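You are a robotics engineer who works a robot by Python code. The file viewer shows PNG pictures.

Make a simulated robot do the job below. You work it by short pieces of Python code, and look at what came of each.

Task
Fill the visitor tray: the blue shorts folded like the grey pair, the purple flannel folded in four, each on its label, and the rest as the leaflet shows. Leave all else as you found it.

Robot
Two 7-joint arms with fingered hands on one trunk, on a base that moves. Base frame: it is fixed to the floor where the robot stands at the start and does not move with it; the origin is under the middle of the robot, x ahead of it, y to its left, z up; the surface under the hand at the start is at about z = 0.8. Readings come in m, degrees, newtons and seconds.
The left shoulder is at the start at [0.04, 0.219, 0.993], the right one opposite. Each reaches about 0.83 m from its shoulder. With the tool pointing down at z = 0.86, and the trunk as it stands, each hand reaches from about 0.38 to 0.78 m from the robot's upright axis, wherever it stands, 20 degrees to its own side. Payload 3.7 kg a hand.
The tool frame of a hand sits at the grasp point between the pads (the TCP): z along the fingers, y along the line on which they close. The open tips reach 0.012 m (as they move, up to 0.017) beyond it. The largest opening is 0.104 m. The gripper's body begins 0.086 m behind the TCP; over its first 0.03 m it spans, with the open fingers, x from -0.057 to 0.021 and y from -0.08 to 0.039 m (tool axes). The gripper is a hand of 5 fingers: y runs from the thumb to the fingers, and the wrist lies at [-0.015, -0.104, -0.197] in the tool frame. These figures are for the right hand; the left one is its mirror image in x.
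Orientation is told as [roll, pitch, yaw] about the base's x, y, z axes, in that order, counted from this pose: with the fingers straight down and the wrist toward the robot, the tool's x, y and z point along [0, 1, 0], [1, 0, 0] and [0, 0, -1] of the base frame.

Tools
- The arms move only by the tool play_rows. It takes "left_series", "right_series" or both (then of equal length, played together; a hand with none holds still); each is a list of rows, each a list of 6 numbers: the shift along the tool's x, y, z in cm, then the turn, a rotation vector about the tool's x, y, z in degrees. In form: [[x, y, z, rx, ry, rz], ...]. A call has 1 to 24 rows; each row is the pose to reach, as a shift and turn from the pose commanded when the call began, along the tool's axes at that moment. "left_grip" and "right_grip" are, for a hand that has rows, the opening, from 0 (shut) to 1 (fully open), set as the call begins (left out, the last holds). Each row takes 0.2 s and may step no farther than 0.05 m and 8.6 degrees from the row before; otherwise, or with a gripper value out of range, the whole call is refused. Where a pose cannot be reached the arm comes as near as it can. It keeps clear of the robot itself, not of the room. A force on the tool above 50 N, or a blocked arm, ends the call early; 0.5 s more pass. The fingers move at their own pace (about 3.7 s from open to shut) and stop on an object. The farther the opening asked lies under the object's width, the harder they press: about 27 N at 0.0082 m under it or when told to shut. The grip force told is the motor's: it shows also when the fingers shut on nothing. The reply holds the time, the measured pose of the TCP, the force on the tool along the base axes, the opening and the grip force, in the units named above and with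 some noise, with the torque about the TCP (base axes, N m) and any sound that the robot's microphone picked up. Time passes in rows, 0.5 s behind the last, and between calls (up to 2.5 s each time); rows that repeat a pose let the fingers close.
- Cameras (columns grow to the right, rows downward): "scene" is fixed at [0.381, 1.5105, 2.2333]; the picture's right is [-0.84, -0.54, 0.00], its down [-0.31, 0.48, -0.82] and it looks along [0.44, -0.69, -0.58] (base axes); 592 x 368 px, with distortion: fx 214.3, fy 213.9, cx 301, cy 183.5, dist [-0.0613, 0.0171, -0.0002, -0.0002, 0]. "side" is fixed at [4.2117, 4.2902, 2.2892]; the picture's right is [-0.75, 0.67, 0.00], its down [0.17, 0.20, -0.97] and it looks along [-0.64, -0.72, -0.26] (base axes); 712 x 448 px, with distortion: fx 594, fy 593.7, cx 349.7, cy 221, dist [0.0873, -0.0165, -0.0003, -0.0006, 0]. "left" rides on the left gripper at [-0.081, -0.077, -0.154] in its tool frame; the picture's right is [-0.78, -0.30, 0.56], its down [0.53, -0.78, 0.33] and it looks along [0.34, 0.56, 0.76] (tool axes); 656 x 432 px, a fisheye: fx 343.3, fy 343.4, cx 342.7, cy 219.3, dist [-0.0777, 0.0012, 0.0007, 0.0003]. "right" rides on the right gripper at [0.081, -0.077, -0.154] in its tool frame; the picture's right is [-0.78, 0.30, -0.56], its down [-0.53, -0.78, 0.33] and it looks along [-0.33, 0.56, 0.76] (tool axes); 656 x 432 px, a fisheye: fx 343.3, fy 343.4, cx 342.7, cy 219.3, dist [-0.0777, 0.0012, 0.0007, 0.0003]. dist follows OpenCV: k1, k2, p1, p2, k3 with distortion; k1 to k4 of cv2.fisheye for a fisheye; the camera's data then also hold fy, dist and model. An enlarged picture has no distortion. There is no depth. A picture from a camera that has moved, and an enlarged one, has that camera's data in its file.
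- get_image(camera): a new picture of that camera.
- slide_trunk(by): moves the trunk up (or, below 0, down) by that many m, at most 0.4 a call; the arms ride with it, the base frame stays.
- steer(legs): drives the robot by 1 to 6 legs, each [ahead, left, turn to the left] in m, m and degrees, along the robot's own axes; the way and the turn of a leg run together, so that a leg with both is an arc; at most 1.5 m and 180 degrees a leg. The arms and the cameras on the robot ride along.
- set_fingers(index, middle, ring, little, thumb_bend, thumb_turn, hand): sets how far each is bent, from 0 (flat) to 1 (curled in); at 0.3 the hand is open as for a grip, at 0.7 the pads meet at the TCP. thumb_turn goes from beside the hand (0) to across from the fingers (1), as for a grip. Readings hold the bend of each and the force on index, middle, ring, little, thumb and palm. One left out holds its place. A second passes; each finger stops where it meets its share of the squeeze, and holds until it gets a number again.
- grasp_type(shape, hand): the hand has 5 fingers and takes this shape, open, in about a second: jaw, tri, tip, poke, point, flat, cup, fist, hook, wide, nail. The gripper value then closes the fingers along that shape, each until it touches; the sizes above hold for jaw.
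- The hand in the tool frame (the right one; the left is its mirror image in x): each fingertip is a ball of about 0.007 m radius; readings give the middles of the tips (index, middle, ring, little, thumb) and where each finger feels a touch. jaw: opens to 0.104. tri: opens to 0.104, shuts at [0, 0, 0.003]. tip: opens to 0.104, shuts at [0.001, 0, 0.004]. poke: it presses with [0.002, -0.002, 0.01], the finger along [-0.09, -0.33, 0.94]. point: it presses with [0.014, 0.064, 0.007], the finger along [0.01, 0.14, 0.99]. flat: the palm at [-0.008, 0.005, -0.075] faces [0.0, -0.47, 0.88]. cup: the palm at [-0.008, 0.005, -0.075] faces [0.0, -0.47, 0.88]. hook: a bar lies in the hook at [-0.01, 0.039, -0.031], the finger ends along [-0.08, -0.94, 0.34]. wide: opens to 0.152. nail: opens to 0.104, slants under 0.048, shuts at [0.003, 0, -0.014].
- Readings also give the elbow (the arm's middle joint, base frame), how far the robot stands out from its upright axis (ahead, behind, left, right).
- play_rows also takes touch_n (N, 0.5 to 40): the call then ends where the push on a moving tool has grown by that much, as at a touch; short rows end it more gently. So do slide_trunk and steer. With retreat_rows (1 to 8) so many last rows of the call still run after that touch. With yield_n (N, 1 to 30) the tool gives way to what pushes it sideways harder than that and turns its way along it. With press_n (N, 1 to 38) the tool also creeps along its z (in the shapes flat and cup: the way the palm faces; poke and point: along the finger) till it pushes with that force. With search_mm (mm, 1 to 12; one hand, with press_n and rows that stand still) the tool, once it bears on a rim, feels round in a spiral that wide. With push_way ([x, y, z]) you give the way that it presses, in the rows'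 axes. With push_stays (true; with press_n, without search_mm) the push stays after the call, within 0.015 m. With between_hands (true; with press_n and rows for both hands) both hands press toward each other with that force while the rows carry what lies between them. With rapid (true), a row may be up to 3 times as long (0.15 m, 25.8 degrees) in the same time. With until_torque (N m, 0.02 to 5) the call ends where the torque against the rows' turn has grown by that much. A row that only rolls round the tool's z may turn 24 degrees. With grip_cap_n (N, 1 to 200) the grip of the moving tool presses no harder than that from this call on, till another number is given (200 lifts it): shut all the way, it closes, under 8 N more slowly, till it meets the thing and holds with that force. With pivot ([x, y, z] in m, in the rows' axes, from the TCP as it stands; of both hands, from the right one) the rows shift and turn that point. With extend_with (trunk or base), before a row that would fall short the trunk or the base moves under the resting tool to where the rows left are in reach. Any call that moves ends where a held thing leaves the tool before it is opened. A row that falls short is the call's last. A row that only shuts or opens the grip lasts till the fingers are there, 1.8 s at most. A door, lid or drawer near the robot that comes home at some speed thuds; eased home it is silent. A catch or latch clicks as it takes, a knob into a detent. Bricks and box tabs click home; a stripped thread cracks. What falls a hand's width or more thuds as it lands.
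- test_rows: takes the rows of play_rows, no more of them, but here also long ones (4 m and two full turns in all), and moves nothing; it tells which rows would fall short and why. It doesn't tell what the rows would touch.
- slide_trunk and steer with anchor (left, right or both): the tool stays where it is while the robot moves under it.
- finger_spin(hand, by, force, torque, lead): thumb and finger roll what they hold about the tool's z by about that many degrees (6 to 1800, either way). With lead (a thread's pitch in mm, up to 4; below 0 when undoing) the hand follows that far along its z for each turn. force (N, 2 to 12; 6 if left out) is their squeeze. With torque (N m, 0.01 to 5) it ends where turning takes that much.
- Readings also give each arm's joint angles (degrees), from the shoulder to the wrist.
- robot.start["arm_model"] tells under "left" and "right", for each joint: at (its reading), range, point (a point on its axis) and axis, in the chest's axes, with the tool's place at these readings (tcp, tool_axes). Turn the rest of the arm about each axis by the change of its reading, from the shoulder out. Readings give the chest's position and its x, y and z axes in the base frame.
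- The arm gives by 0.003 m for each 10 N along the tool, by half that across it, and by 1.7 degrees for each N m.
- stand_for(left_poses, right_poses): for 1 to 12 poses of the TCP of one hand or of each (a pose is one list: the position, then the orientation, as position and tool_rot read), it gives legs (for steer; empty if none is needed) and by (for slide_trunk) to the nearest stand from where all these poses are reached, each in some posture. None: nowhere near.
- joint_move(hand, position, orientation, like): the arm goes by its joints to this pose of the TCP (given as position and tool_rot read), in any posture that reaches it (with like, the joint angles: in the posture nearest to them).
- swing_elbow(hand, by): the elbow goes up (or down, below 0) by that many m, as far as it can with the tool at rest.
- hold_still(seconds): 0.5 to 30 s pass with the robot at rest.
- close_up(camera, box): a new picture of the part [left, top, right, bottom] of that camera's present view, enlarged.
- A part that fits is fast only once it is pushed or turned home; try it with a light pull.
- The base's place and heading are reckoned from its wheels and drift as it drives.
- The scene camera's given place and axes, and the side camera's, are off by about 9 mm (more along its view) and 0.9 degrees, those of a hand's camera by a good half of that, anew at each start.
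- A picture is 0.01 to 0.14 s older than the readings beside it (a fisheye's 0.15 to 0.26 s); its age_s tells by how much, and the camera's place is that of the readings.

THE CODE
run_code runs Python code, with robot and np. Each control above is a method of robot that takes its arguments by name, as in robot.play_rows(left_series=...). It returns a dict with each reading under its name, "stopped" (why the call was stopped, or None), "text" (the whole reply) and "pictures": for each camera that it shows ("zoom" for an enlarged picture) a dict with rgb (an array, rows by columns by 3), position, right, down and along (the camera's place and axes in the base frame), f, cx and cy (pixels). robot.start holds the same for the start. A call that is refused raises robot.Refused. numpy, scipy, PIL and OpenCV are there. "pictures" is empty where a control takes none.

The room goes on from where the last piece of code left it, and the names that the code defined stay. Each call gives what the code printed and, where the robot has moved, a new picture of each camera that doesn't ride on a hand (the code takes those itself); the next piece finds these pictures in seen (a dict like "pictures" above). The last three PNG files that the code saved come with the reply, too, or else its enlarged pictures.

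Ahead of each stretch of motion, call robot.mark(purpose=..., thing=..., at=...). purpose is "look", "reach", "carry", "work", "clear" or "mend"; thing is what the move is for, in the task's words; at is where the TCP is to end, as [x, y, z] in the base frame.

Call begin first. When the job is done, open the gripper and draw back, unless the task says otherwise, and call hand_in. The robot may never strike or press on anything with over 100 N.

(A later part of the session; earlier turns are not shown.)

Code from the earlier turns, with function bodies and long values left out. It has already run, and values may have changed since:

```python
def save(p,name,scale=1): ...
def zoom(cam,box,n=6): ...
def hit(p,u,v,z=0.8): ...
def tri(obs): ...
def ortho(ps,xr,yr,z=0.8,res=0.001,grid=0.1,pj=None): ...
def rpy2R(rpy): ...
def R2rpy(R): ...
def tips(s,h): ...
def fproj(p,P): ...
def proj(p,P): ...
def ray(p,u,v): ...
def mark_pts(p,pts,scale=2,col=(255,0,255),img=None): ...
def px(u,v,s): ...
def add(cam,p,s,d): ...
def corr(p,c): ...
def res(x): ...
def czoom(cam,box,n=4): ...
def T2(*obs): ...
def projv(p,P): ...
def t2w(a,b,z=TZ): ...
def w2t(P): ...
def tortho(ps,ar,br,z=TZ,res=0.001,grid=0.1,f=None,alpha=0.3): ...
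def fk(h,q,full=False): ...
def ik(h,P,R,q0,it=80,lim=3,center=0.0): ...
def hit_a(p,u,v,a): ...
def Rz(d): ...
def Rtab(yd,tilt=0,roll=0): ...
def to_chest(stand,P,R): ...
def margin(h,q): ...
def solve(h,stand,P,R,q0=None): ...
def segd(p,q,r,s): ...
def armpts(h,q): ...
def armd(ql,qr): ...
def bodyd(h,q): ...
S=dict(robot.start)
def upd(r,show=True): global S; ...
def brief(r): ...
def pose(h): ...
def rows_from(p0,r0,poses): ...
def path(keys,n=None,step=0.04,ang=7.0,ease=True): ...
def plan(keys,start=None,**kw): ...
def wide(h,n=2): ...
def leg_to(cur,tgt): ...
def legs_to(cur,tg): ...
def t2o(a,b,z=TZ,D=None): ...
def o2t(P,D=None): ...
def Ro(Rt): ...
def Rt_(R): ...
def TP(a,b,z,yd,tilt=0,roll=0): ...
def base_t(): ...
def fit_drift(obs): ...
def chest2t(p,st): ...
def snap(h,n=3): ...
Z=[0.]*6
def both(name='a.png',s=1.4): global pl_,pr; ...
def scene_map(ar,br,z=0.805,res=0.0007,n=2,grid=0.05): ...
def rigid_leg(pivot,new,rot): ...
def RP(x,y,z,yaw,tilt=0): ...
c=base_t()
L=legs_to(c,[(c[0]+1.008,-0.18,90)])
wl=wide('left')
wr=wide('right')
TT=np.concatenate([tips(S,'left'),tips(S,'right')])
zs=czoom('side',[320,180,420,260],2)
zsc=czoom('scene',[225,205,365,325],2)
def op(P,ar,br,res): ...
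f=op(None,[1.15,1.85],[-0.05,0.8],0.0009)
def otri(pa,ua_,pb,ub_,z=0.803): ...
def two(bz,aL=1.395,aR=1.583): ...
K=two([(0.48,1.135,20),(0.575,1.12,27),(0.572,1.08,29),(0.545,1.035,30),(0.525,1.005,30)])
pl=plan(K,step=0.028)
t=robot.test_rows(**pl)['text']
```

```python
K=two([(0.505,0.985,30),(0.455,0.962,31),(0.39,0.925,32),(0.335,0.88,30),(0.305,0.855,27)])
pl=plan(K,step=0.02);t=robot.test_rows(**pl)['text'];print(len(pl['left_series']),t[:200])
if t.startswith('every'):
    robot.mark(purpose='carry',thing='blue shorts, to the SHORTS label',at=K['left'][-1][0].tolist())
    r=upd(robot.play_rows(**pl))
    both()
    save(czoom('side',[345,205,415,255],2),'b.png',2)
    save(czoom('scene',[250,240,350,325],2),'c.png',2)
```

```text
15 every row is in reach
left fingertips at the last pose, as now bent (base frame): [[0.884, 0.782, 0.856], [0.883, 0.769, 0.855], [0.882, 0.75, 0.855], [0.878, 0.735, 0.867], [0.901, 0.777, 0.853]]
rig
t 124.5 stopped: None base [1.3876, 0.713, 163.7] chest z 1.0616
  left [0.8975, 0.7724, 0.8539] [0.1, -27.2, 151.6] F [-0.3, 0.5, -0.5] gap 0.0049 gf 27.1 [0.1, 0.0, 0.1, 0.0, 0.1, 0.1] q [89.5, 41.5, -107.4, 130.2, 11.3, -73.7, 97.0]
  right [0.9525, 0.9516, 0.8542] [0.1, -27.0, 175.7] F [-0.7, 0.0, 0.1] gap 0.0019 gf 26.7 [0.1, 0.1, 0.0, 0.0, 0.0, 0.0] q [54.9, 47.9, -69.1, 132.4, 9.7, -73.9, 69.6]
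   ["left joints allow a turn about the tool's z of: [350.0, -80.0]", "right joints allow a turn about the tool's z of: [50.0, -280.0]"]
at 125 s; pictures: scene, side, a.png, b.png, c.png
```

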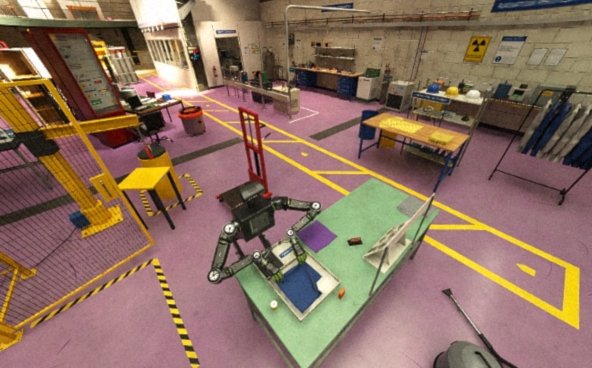

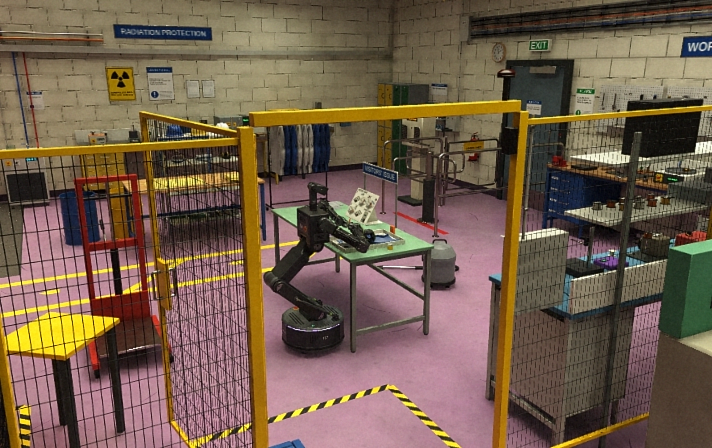

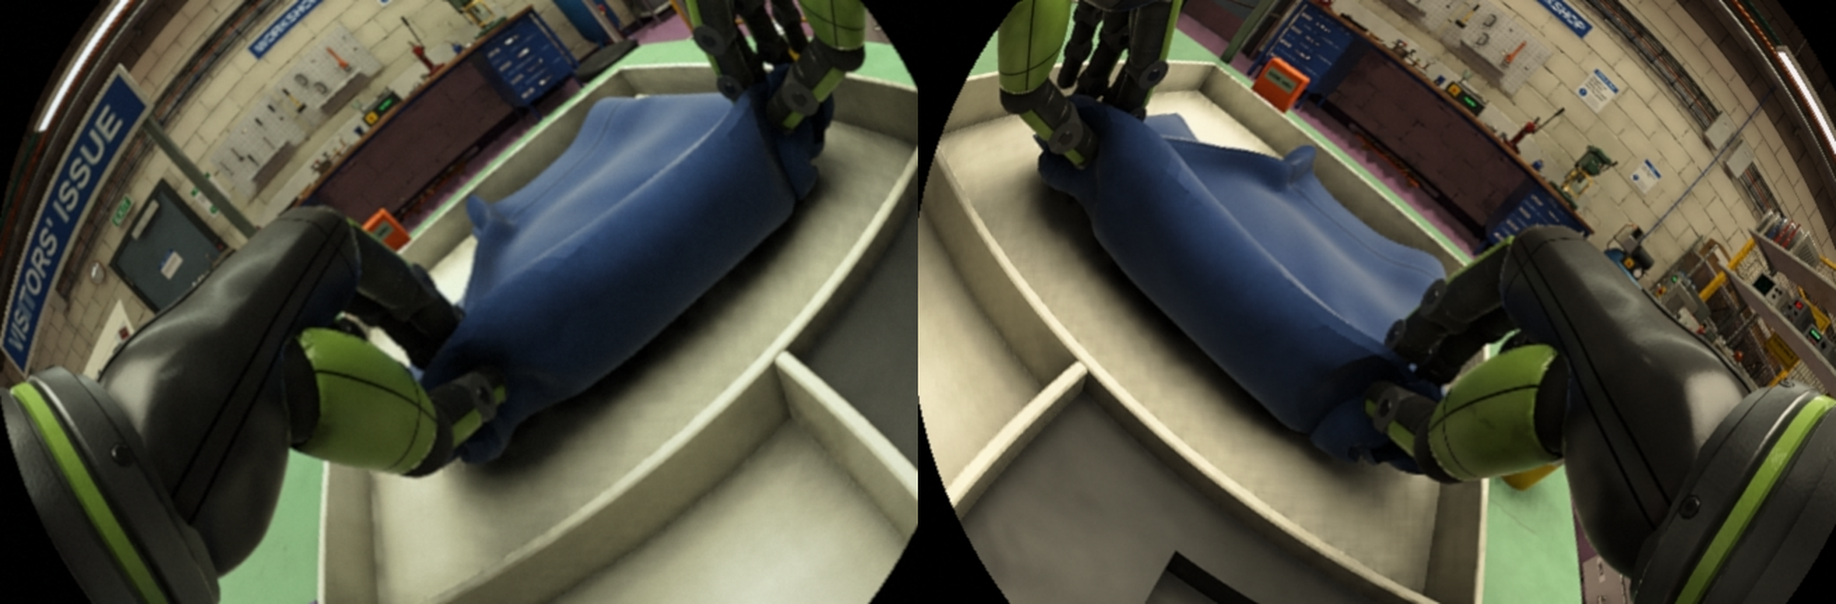

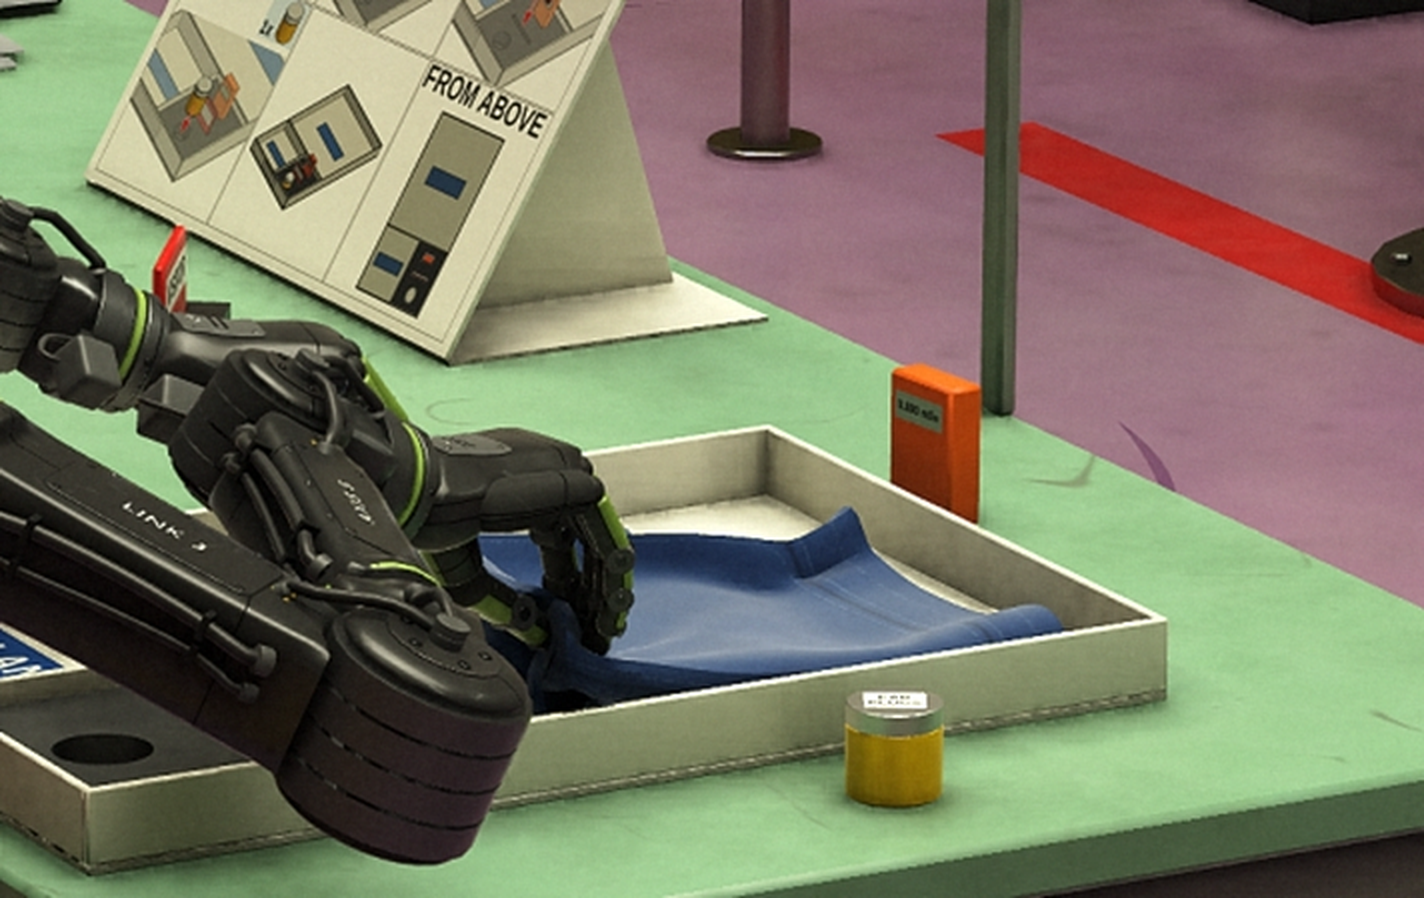

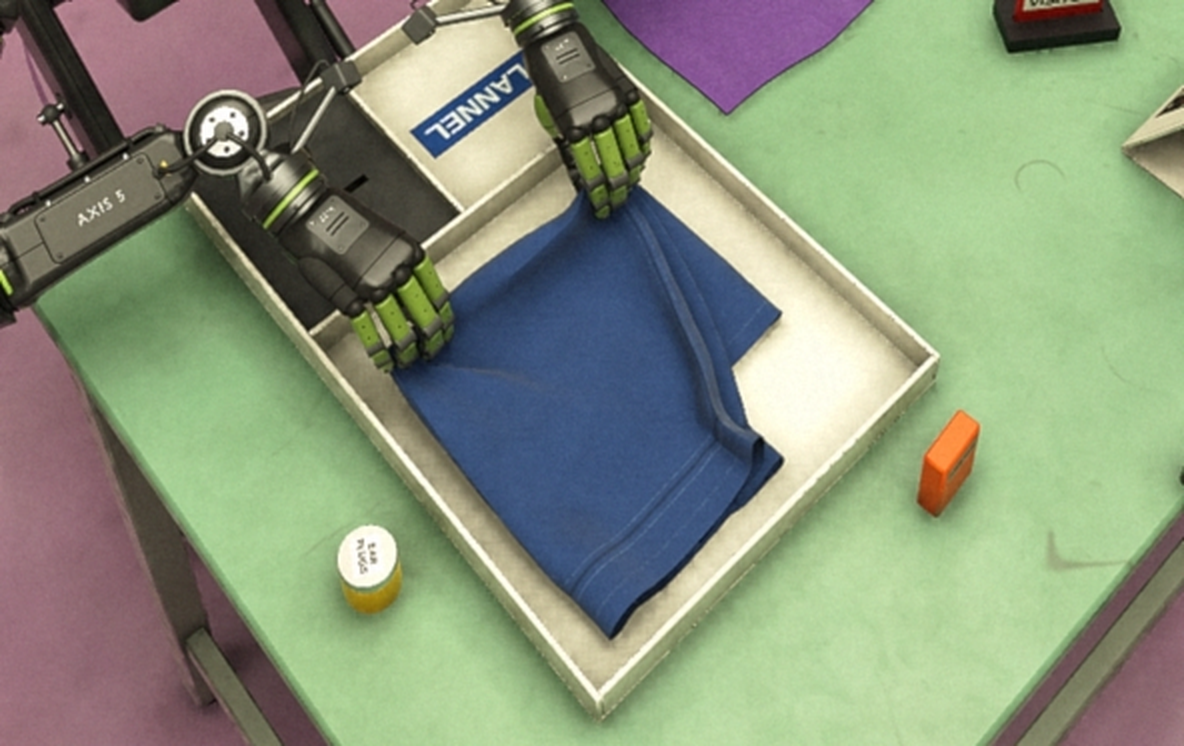

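```python
K=two([(0.282,0.828,23)])
pl=plan(K,step=0.012,ang=4);t=robot.test_rows(**pl)['text'];print(len(pl['left_series']),t[:200])
if t.startswith('every'):
    r=upd(robot.play_rows(**pl))
    robot.mark(purpose='clear',thing='blue shorts',at=t2o(1.39,0.29,0.93).tolist())
    bz=[(0.282,0.829,22),(0.282,0.830,21),(0.282,0.832,20),(0.282,0.835,19),(0.282,0.842,17),(0.283,0.855,15),(0.285,0.875,12),(0.287,0.90,9),(0.289,0.92,7),(0.29,0.93,6)]
    K=two(bz);pl={h+'_series':rows_from(*pose(h),K[h]) for h in K}
    r=upd(robot.play_rows(**pl,left_grip=0.5,right_grip=0.5))
    both()
    save(czoom('side',[345,205,415,255],2),'b.png',2)
    wl=wide('left');wr=wide('right')
    save(np.concatenate([scene_map([1.25,1.70],[0.18,0.63],z=0.812,res=0.0006),tortho([wr],[1.25,1.70],[0.18,0.63],z=0.812,res=0.0006,grid=0.05,f=t2o)],1),'c.png')
```

```text
5 every row is in reach
left fingertips at the last pose, as now bent (base frame): [[0.905, 0.776, 0.83], [0.904, 0.762, 0.828], [0.903, 0.743, 0.829], [0.899, 0.728, 0.841], [0.923, 0.77, 0.827]]
righ
t 126.2 stopped: None base [1.3876, 0.713, 163.7] chest z 1.0635
  left [0.9184, 0.7658, 0.8285] [0.1, -23.4, 151.4] F [-0.5, 0.6, 1.3] gap 0.0049 gf 26.4 [0.1, 0.1, 0.0, 0.0, 0.0, 0.1] q [87.6, 41.0, -109.5, 131.6, 11.6, -75.0, 98.1]
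  right [0.9739, 0.9453, 0.8289] [0.0, -23.5, 175.3] F [-1.0, 0.6, 2.5] gap 0.0016 gf 26.7 [0.1, 0.0, 0.0, 0.0, 0.1, 0.0] q [51.8, 47.8, -70.7, 134.0, 8.5, -76.3, 70.5]
   ["left joints allow a turn about the tool's z of: [70.0, -80.0]", "right joints allow a turn about the tool's z of: [40.0, -280.0]"]
t 129.0 stopped: None base [1.3876, 0.713, 163.7] chest z 1.0628
  left [0.912, 0.7673, 0.9298] [-0.1, -5.8, 151.5] F [0.0, 0.1, -0.3] gap 0.0527 gf 0.0 [0.0, 0.0, 0.0, 0.0, 0.0, 0.0] q [106.7, 39.6, -97.9, 122.1, 60.6, -72.5, 77.3]
  right [0.9671, 0.9469, 0.9293] [-0.1, -6.0, 175.8] F [0.0, -0.1, -0.4] gap 0.0524 gf 0.2 [0.0, 0.0, 0.1, 0.0, 0.0, 0.0] q [73.7, 40.7, -59.9, 124.7, 50.9, -93.1, 59.4]
   ["left joints allow a turn about the tool's z of: [220.0, -140.0]", "right joints allow a turn about the tool's z of: [140.0, -220.0]"]
at 129 s; pictures: scene, side, a.png, b.png, c.png
```

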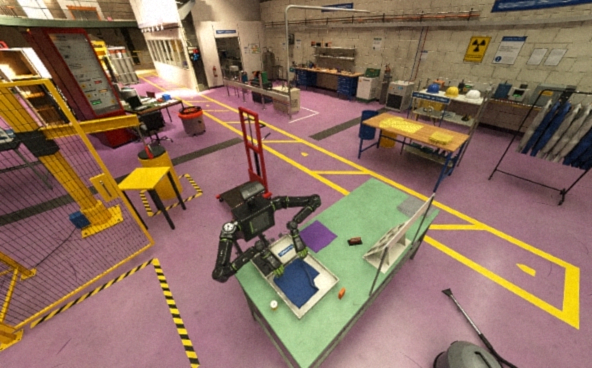

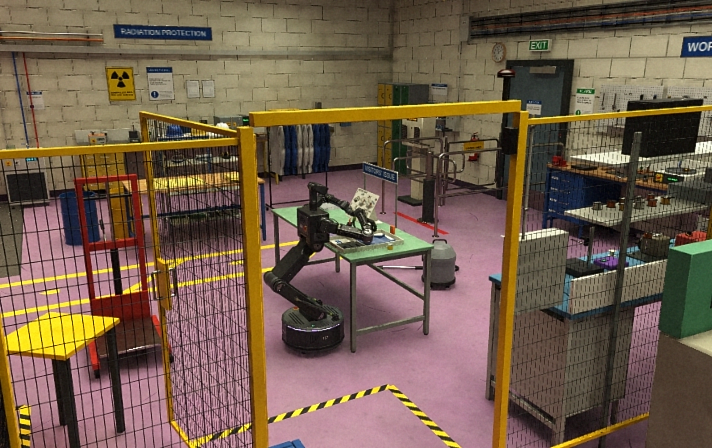

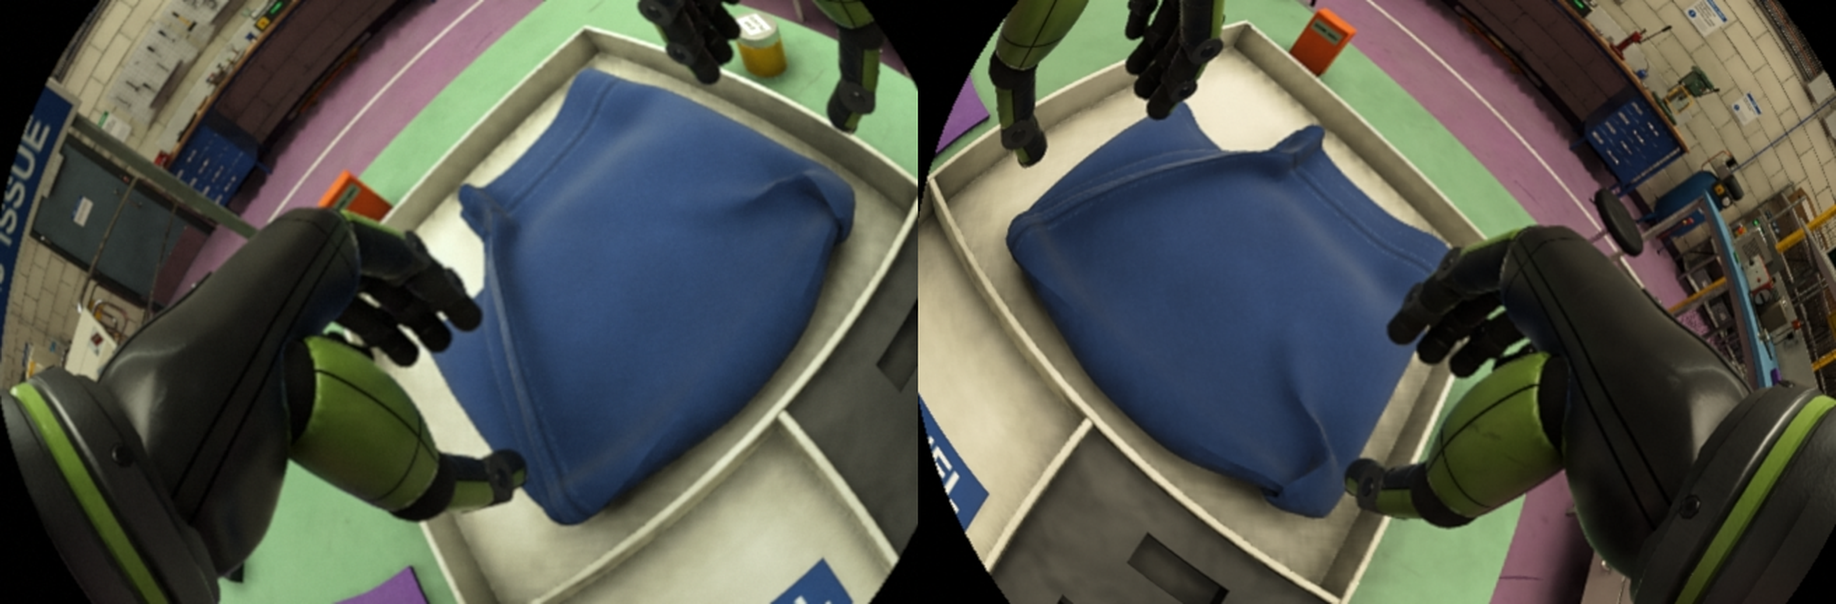

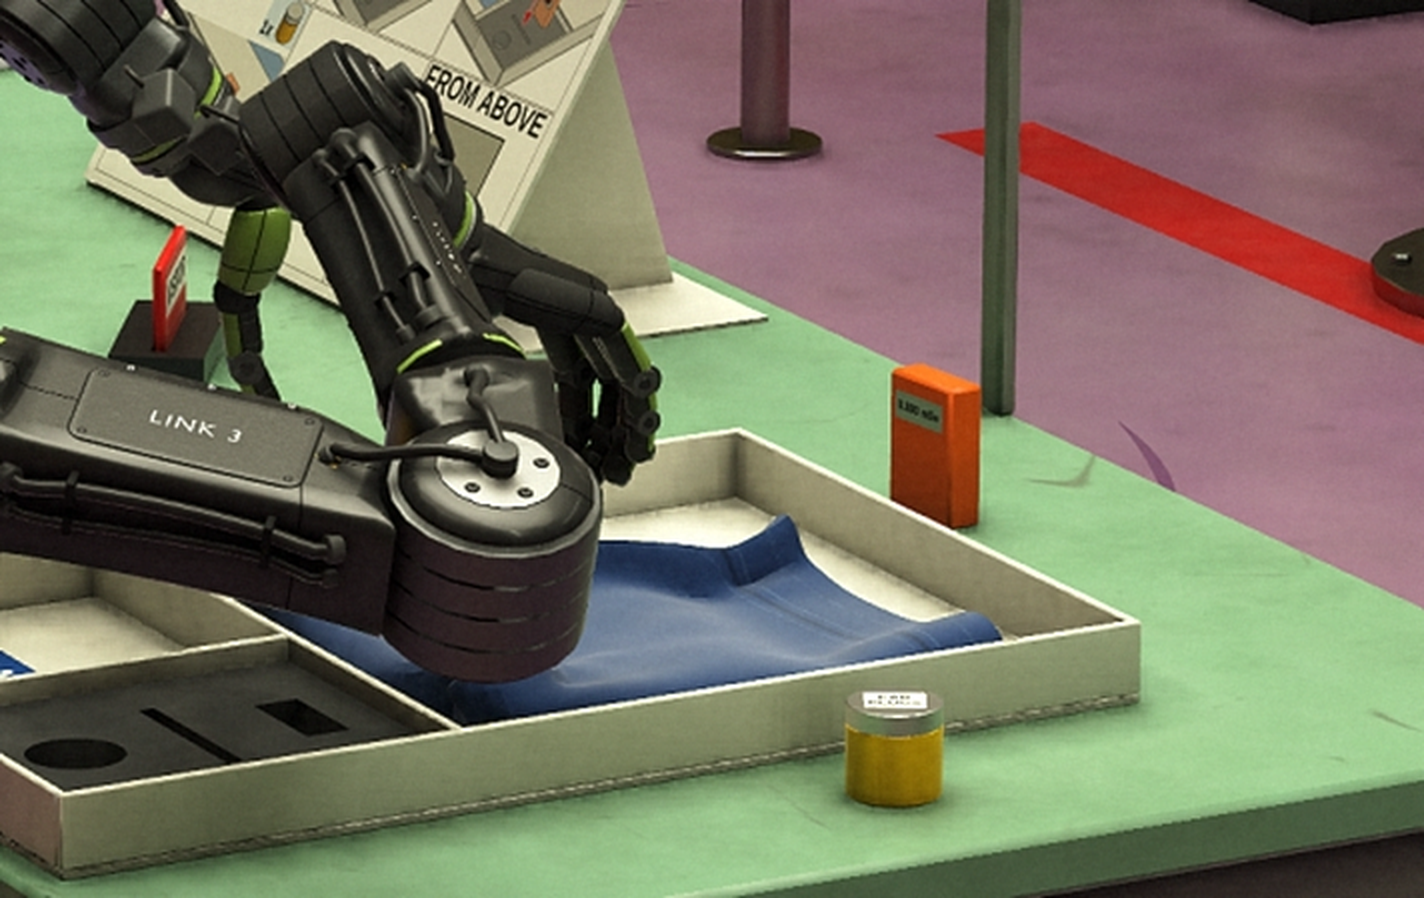

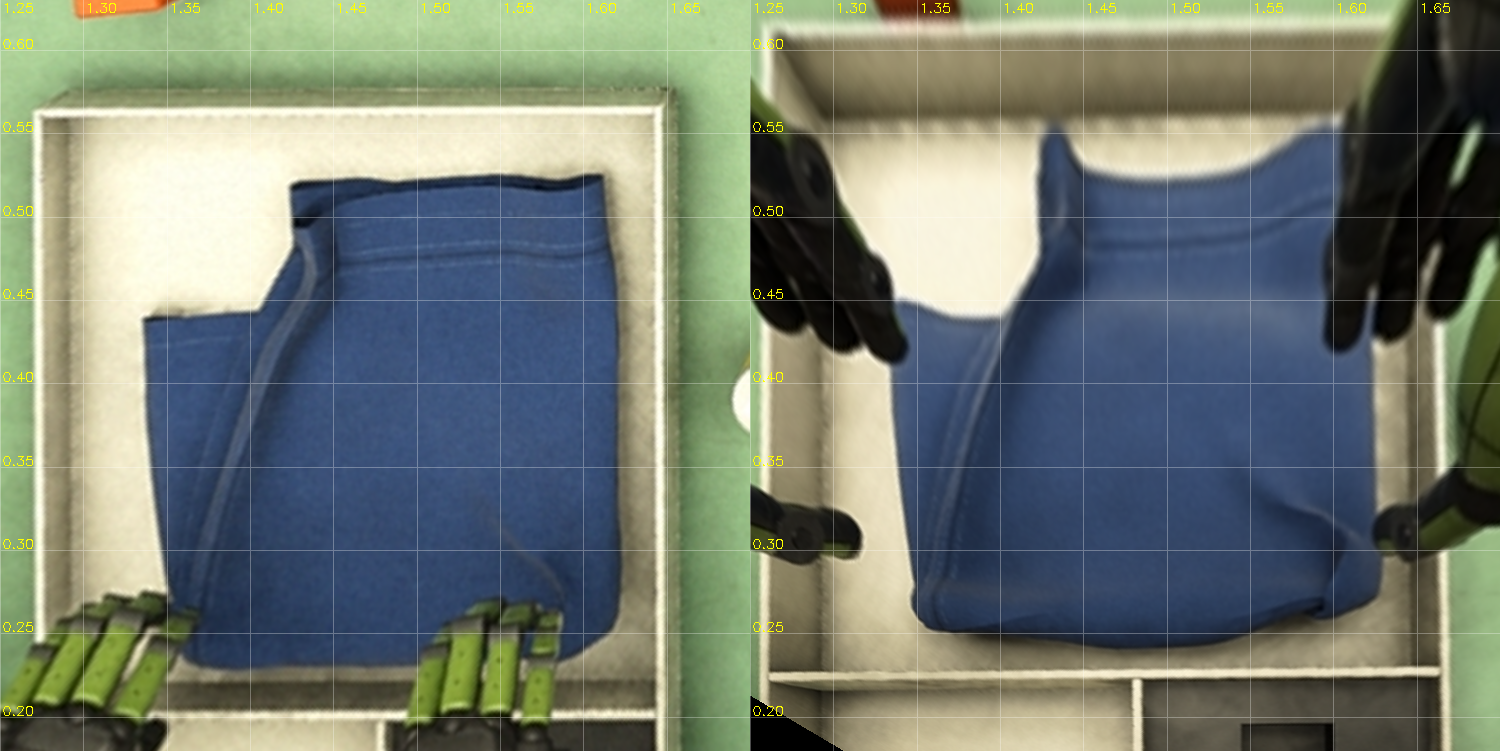

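```python
zsc=czoom('scene',[245,230,365,325],3);save(zsc,'a.png',2.5)
save(czoom('left',[290,100,560,400],2),'b.png',1.8)
save(scene_map([1.2,1.8],[-0.05,0.7],z=0.8367,res=0.0008),'c.png')
```

```text
at 129 s; pictures: a.png, b.png, c.png
```

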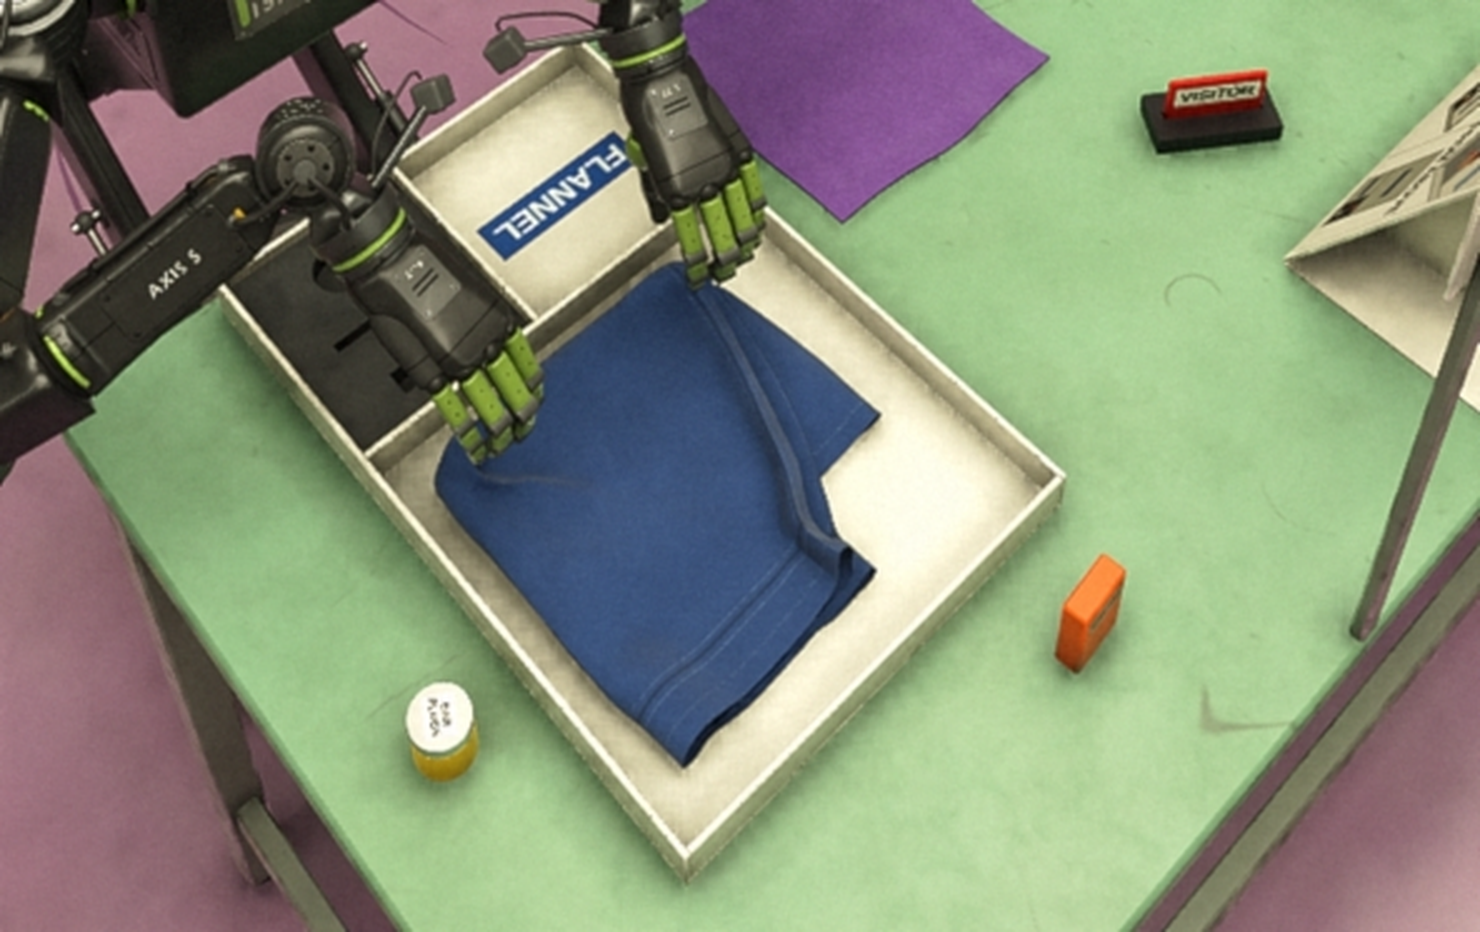

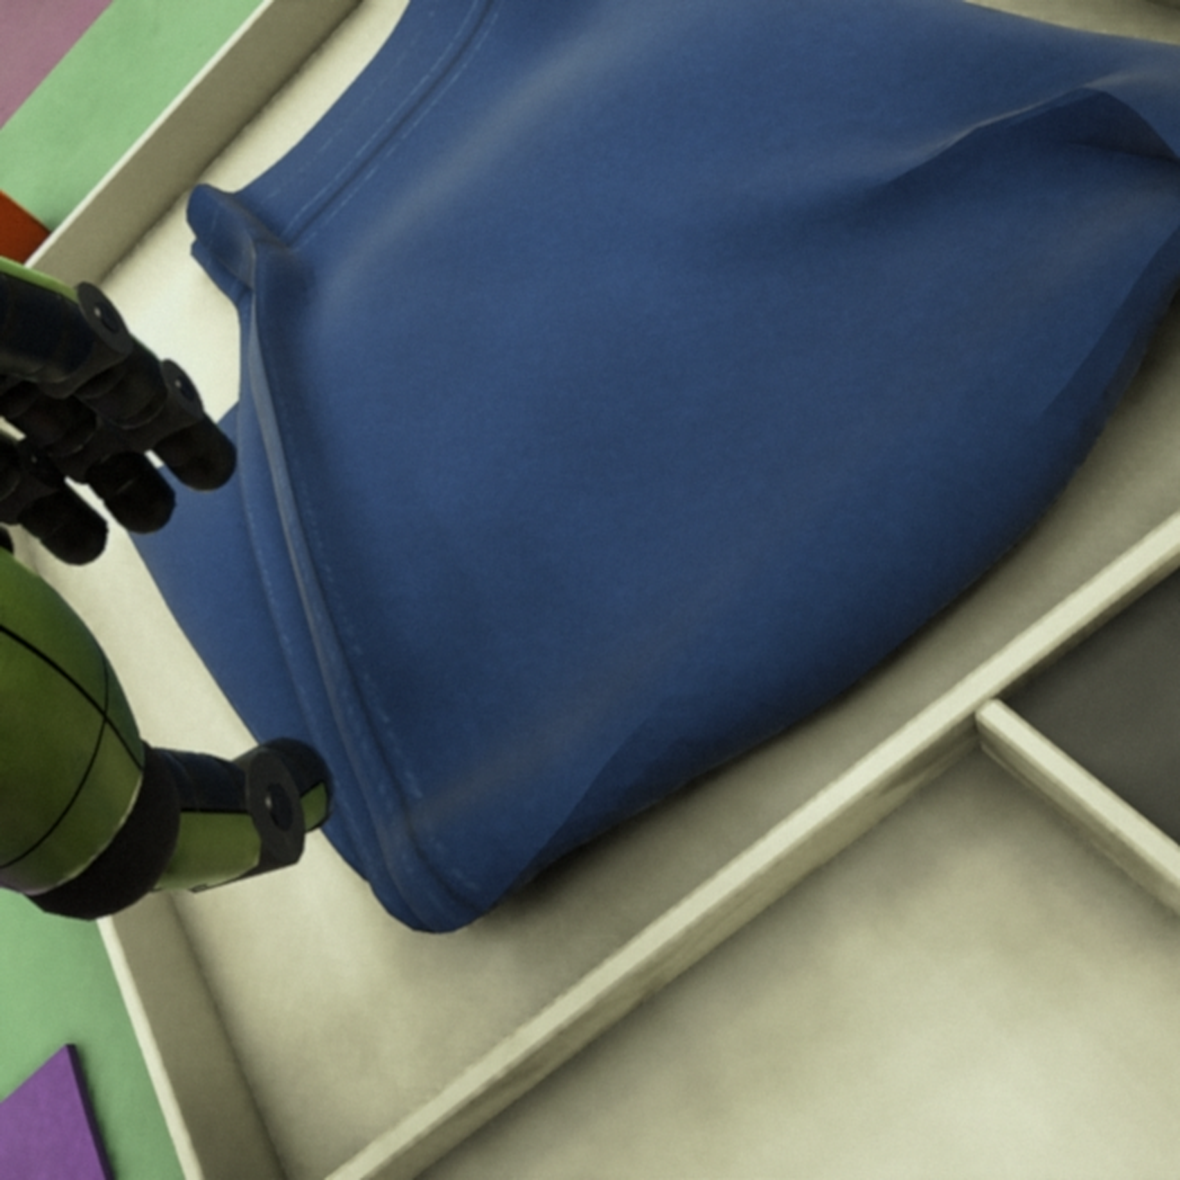

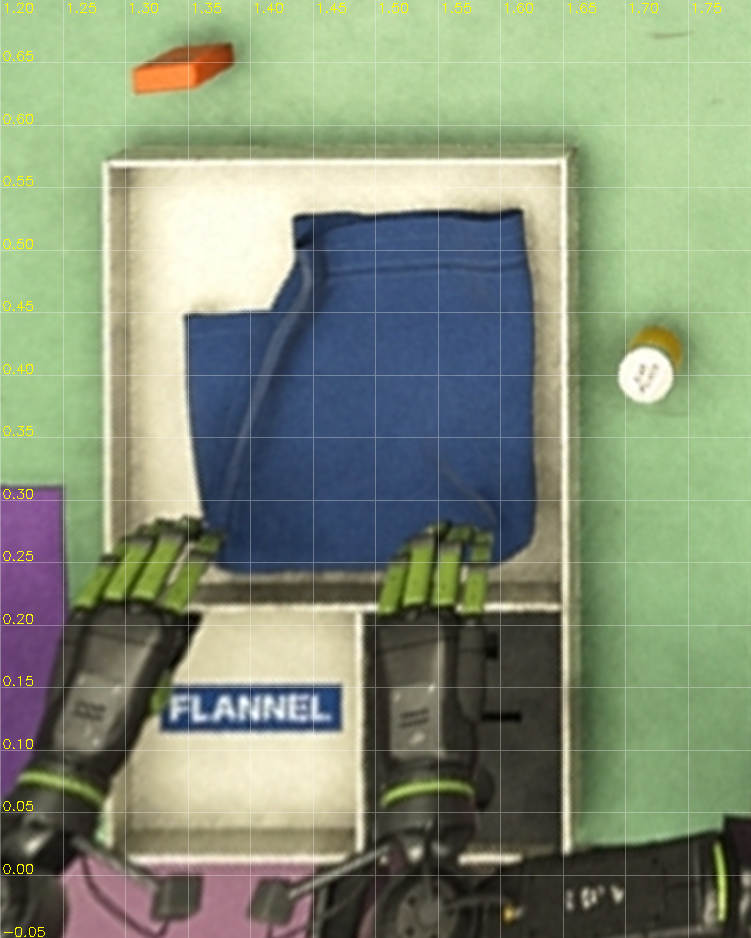

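```python
robot.mark(purpose='reach',thing='purple flannel, its middle line',at=t2o(1.0,0.167,0.93).tolist())
c=base_t();L=legs_to(c,[(c[0]-0.392,-0.30,90)]);print(L)
r=upd(robot.steer(legs=L));print(o2t(pose('left')[0]),o2t(pose('right')[0]),base_t())
wl=wide('left');wr=wide('right')
save(np.concatenate([tortho([w],[0.9,1.35],[-0.02,0.4],z=0.803,res=0.0006,grid=0.05,f=t2o) for w in(wl,wr)],1),'a.png')
TT=np.concatenate([tips(S,'left'),tips(S,'right')])
zsc=czoom('scene',[255,185,375,285],2);save(mark_pts(zsc,TT,2.5),'c.png')
both('b.png')
```

```text
[[-0.11964800678311968, 0.39217222139051405, -0.1644276927380588]]
t 131.9 stopped: None base [1.3908, 0.3024, 163.5] chest z 1.0628
  left [0.9148, 0.3576, 0.9294] [-0.2, -5.8, 151.3] F [-0.2, -0.2, -0.2] gap 0.0527 gf 0.0 [0.1, 0.0, 0.1, 0.1, 0.1, 0.0] q [106.6, 39.6, -97.9, 122.1, 60.7, -72.5, 77.3]
  right [0.9707, 0.5365, 0.929] [0.2, -5.7, 175.5] F [-0.2, 0.1, 0.1] gap 0.0524 gf 0.0 [0.0, 0.0, 0.0, 0.0, 0.1, 0.0] q [73.7, 40.7, -59.8, 124.4, 51.2, -93.0, 59.3]
[1.0026 0.1729 0.9294] [1.19  0.17  0.929] [ 1.0846 -0.2992 89.9644]
at 132 s; pictures: scene, side, a.png, c.png, b.png
```

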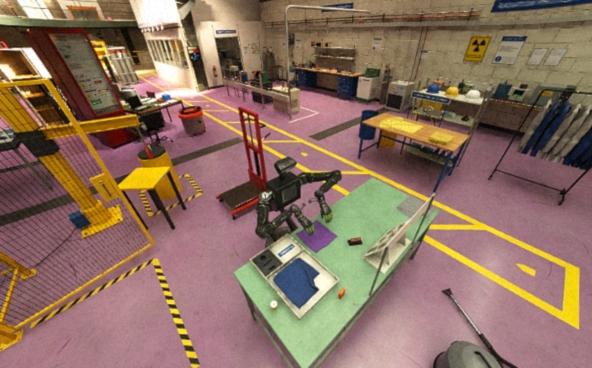

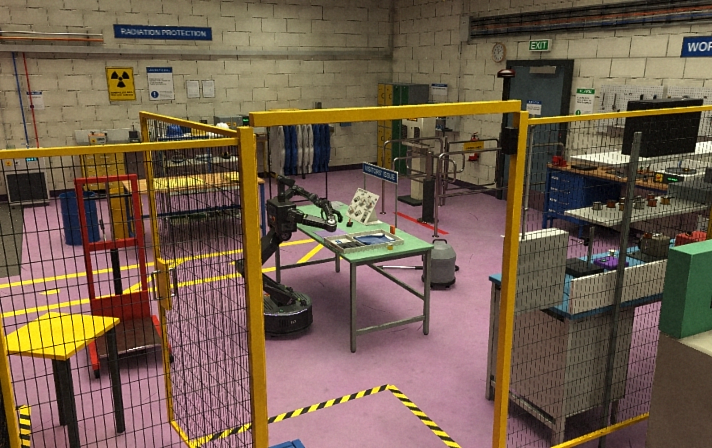

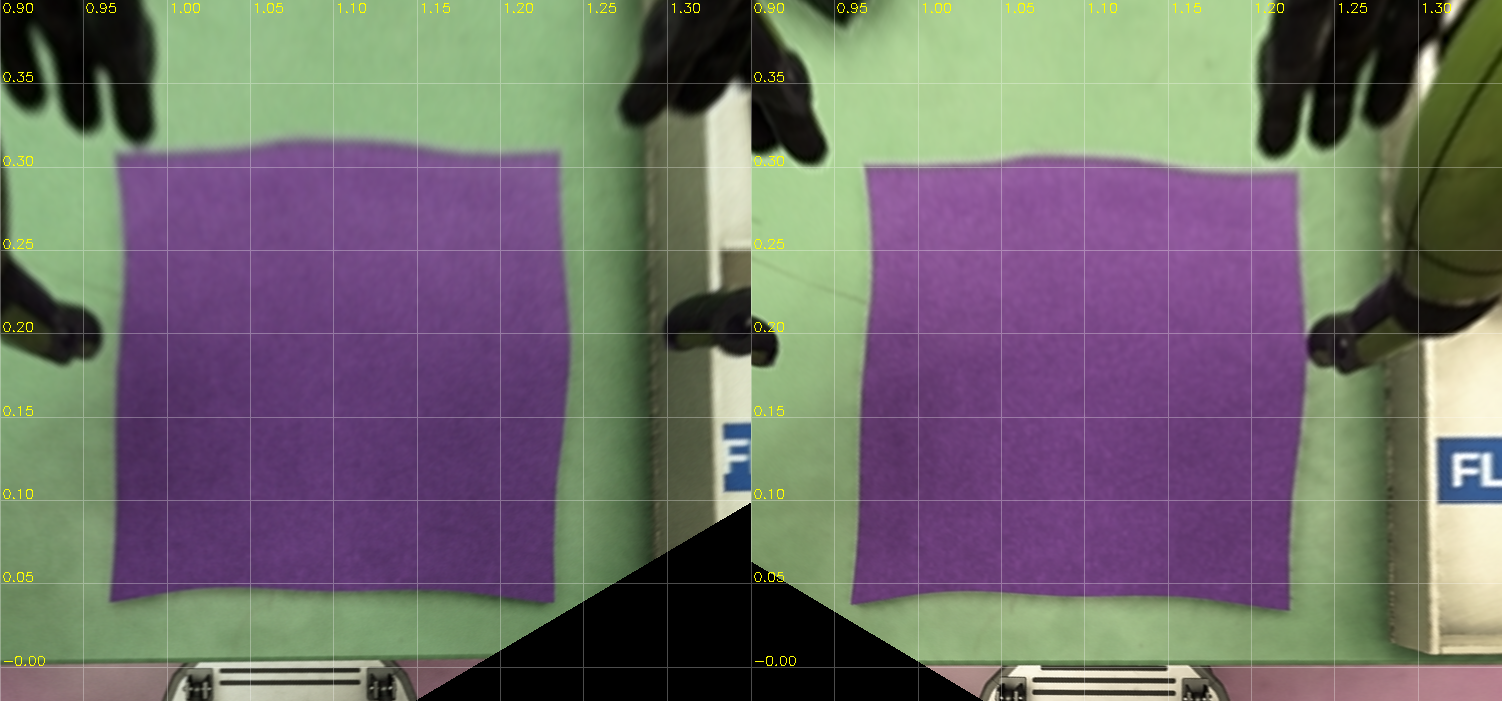

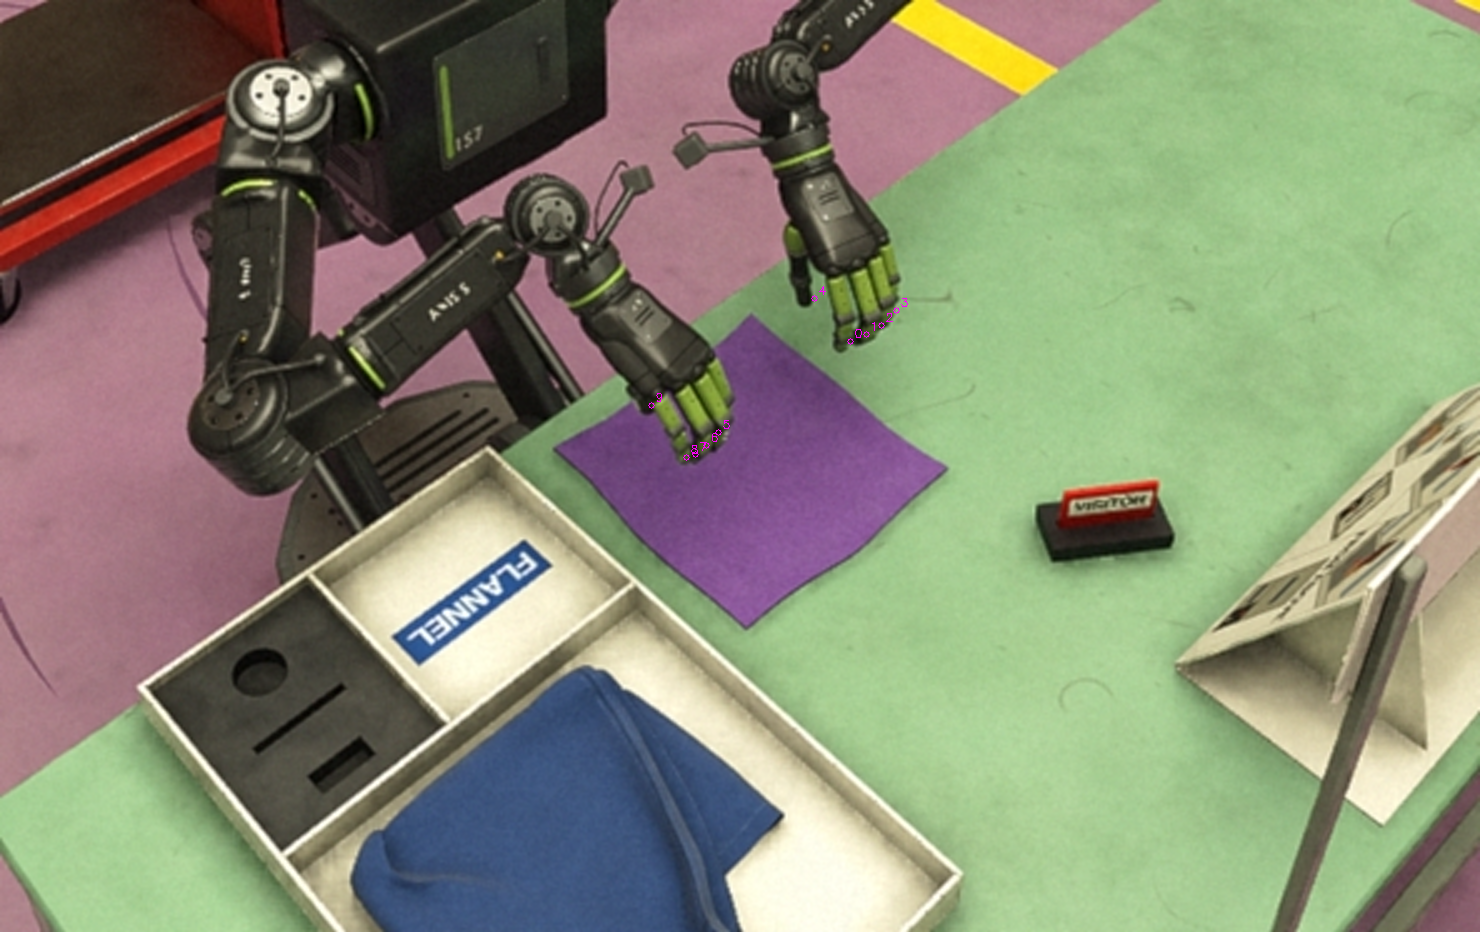

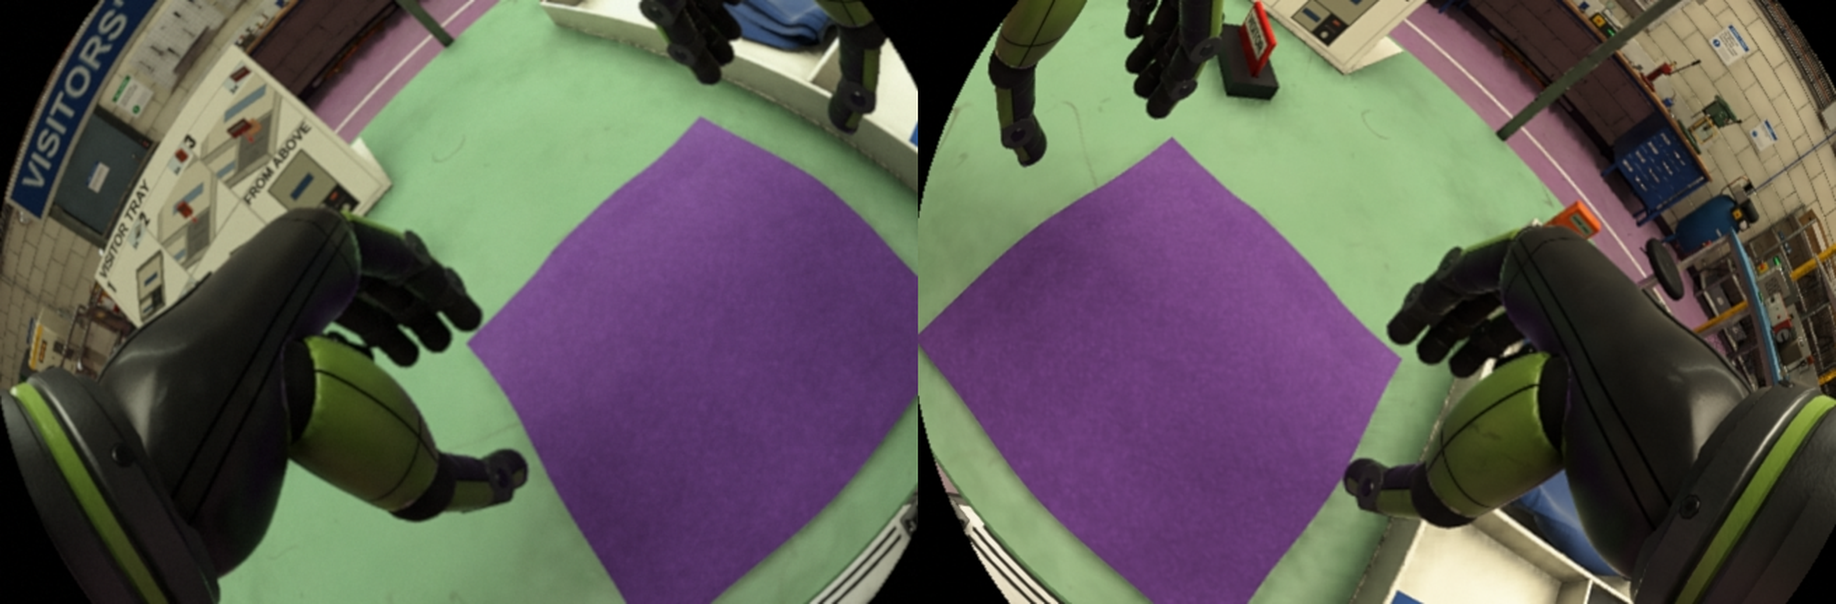

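```python
save(czoom('left',[480,0,620,70],3),'b.png',1.8)
save(czoom('side',[345,215,415,255],3),'c.png',2)
K={'left':[TP(1.002,0.174,0.818,78,1.0)],'right':[TP(1.193,0.167,0.816,102,1.0)]}
pl=plan(K,step=0.028);t=robot.test_rows(**pl)['text'];print(len(pl['left_series']),t[:100])
if t.startswith('every'):
    robot.mark(purpose='reach',thing='purple flannel, its middle line',at=t2o(1.002,0.174,0.813).tolist())
    r=upd(robot.play_rows(**pl),False)
    r=upd(robot.play_rows(left_series=[Z]*4,right_series=[Z]*4,press_n=10))
    for h in('left','right'): print(o2t(tips(S,h)),S[h+'_torque'])
    both()
```

```text
6 every row is in reach
left fingertips at the last pose, as now bent (base frame): [[0.887, 0.379, 0.
t 134.9 stopped: None base [1.3908, 0.3023, 163.5] chest z 1.0618
  left [0.9136, 0.3579, 0.8152] [-0.1, -1.4, 151.7] F [0.3, 0.6, 9.3] gap 0.0521 gf 0.1 [0.0, 0.0, 0.0, 0.0, 0.1, 0.0] q [93.8, 37.2, -104.8, 118.2, 47.8, -67.4, 81.4]
  right [0.9742, 0.5386, 0.8122] [0.2, -1.0, 175.6] F [0.4, -0.3, 11.6] gap 0.0524 gf 0.0 [0.0, 0.1, 0.0, 0.0, 0.0, 0.0] q [60.6, 41.9, -66.6, 121.1, 40.1, -83.3, 58.9]
   ["left joints allow a turn about the tool's z of: [220.0, -110.0]", "right joints allow a turn about the tool's z of: [110.0, -220.0]"]
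[[1.0143 0.2051 0.8117]
 [0.9982 0.2087 0.8123]
 [0.9825 0.2129 0.8163]
 [0.9678 0.217  0.8275]
 [0.9961 0.1411 0.8114]] [-0.07, -0.09, 0.03]
[[1.1802 0.1982 0.8089]
 [1.1977 0.2023 0.8088]
 [1.214  0.2057 0.8135]
 [1.2278 0.2115 0.8248]
 [1.1999 0.1336 0.8092]] [-0.03, -0.36, 0.03]
at 135 s; pictures: scene, side, b.png, c.png, a.png
```

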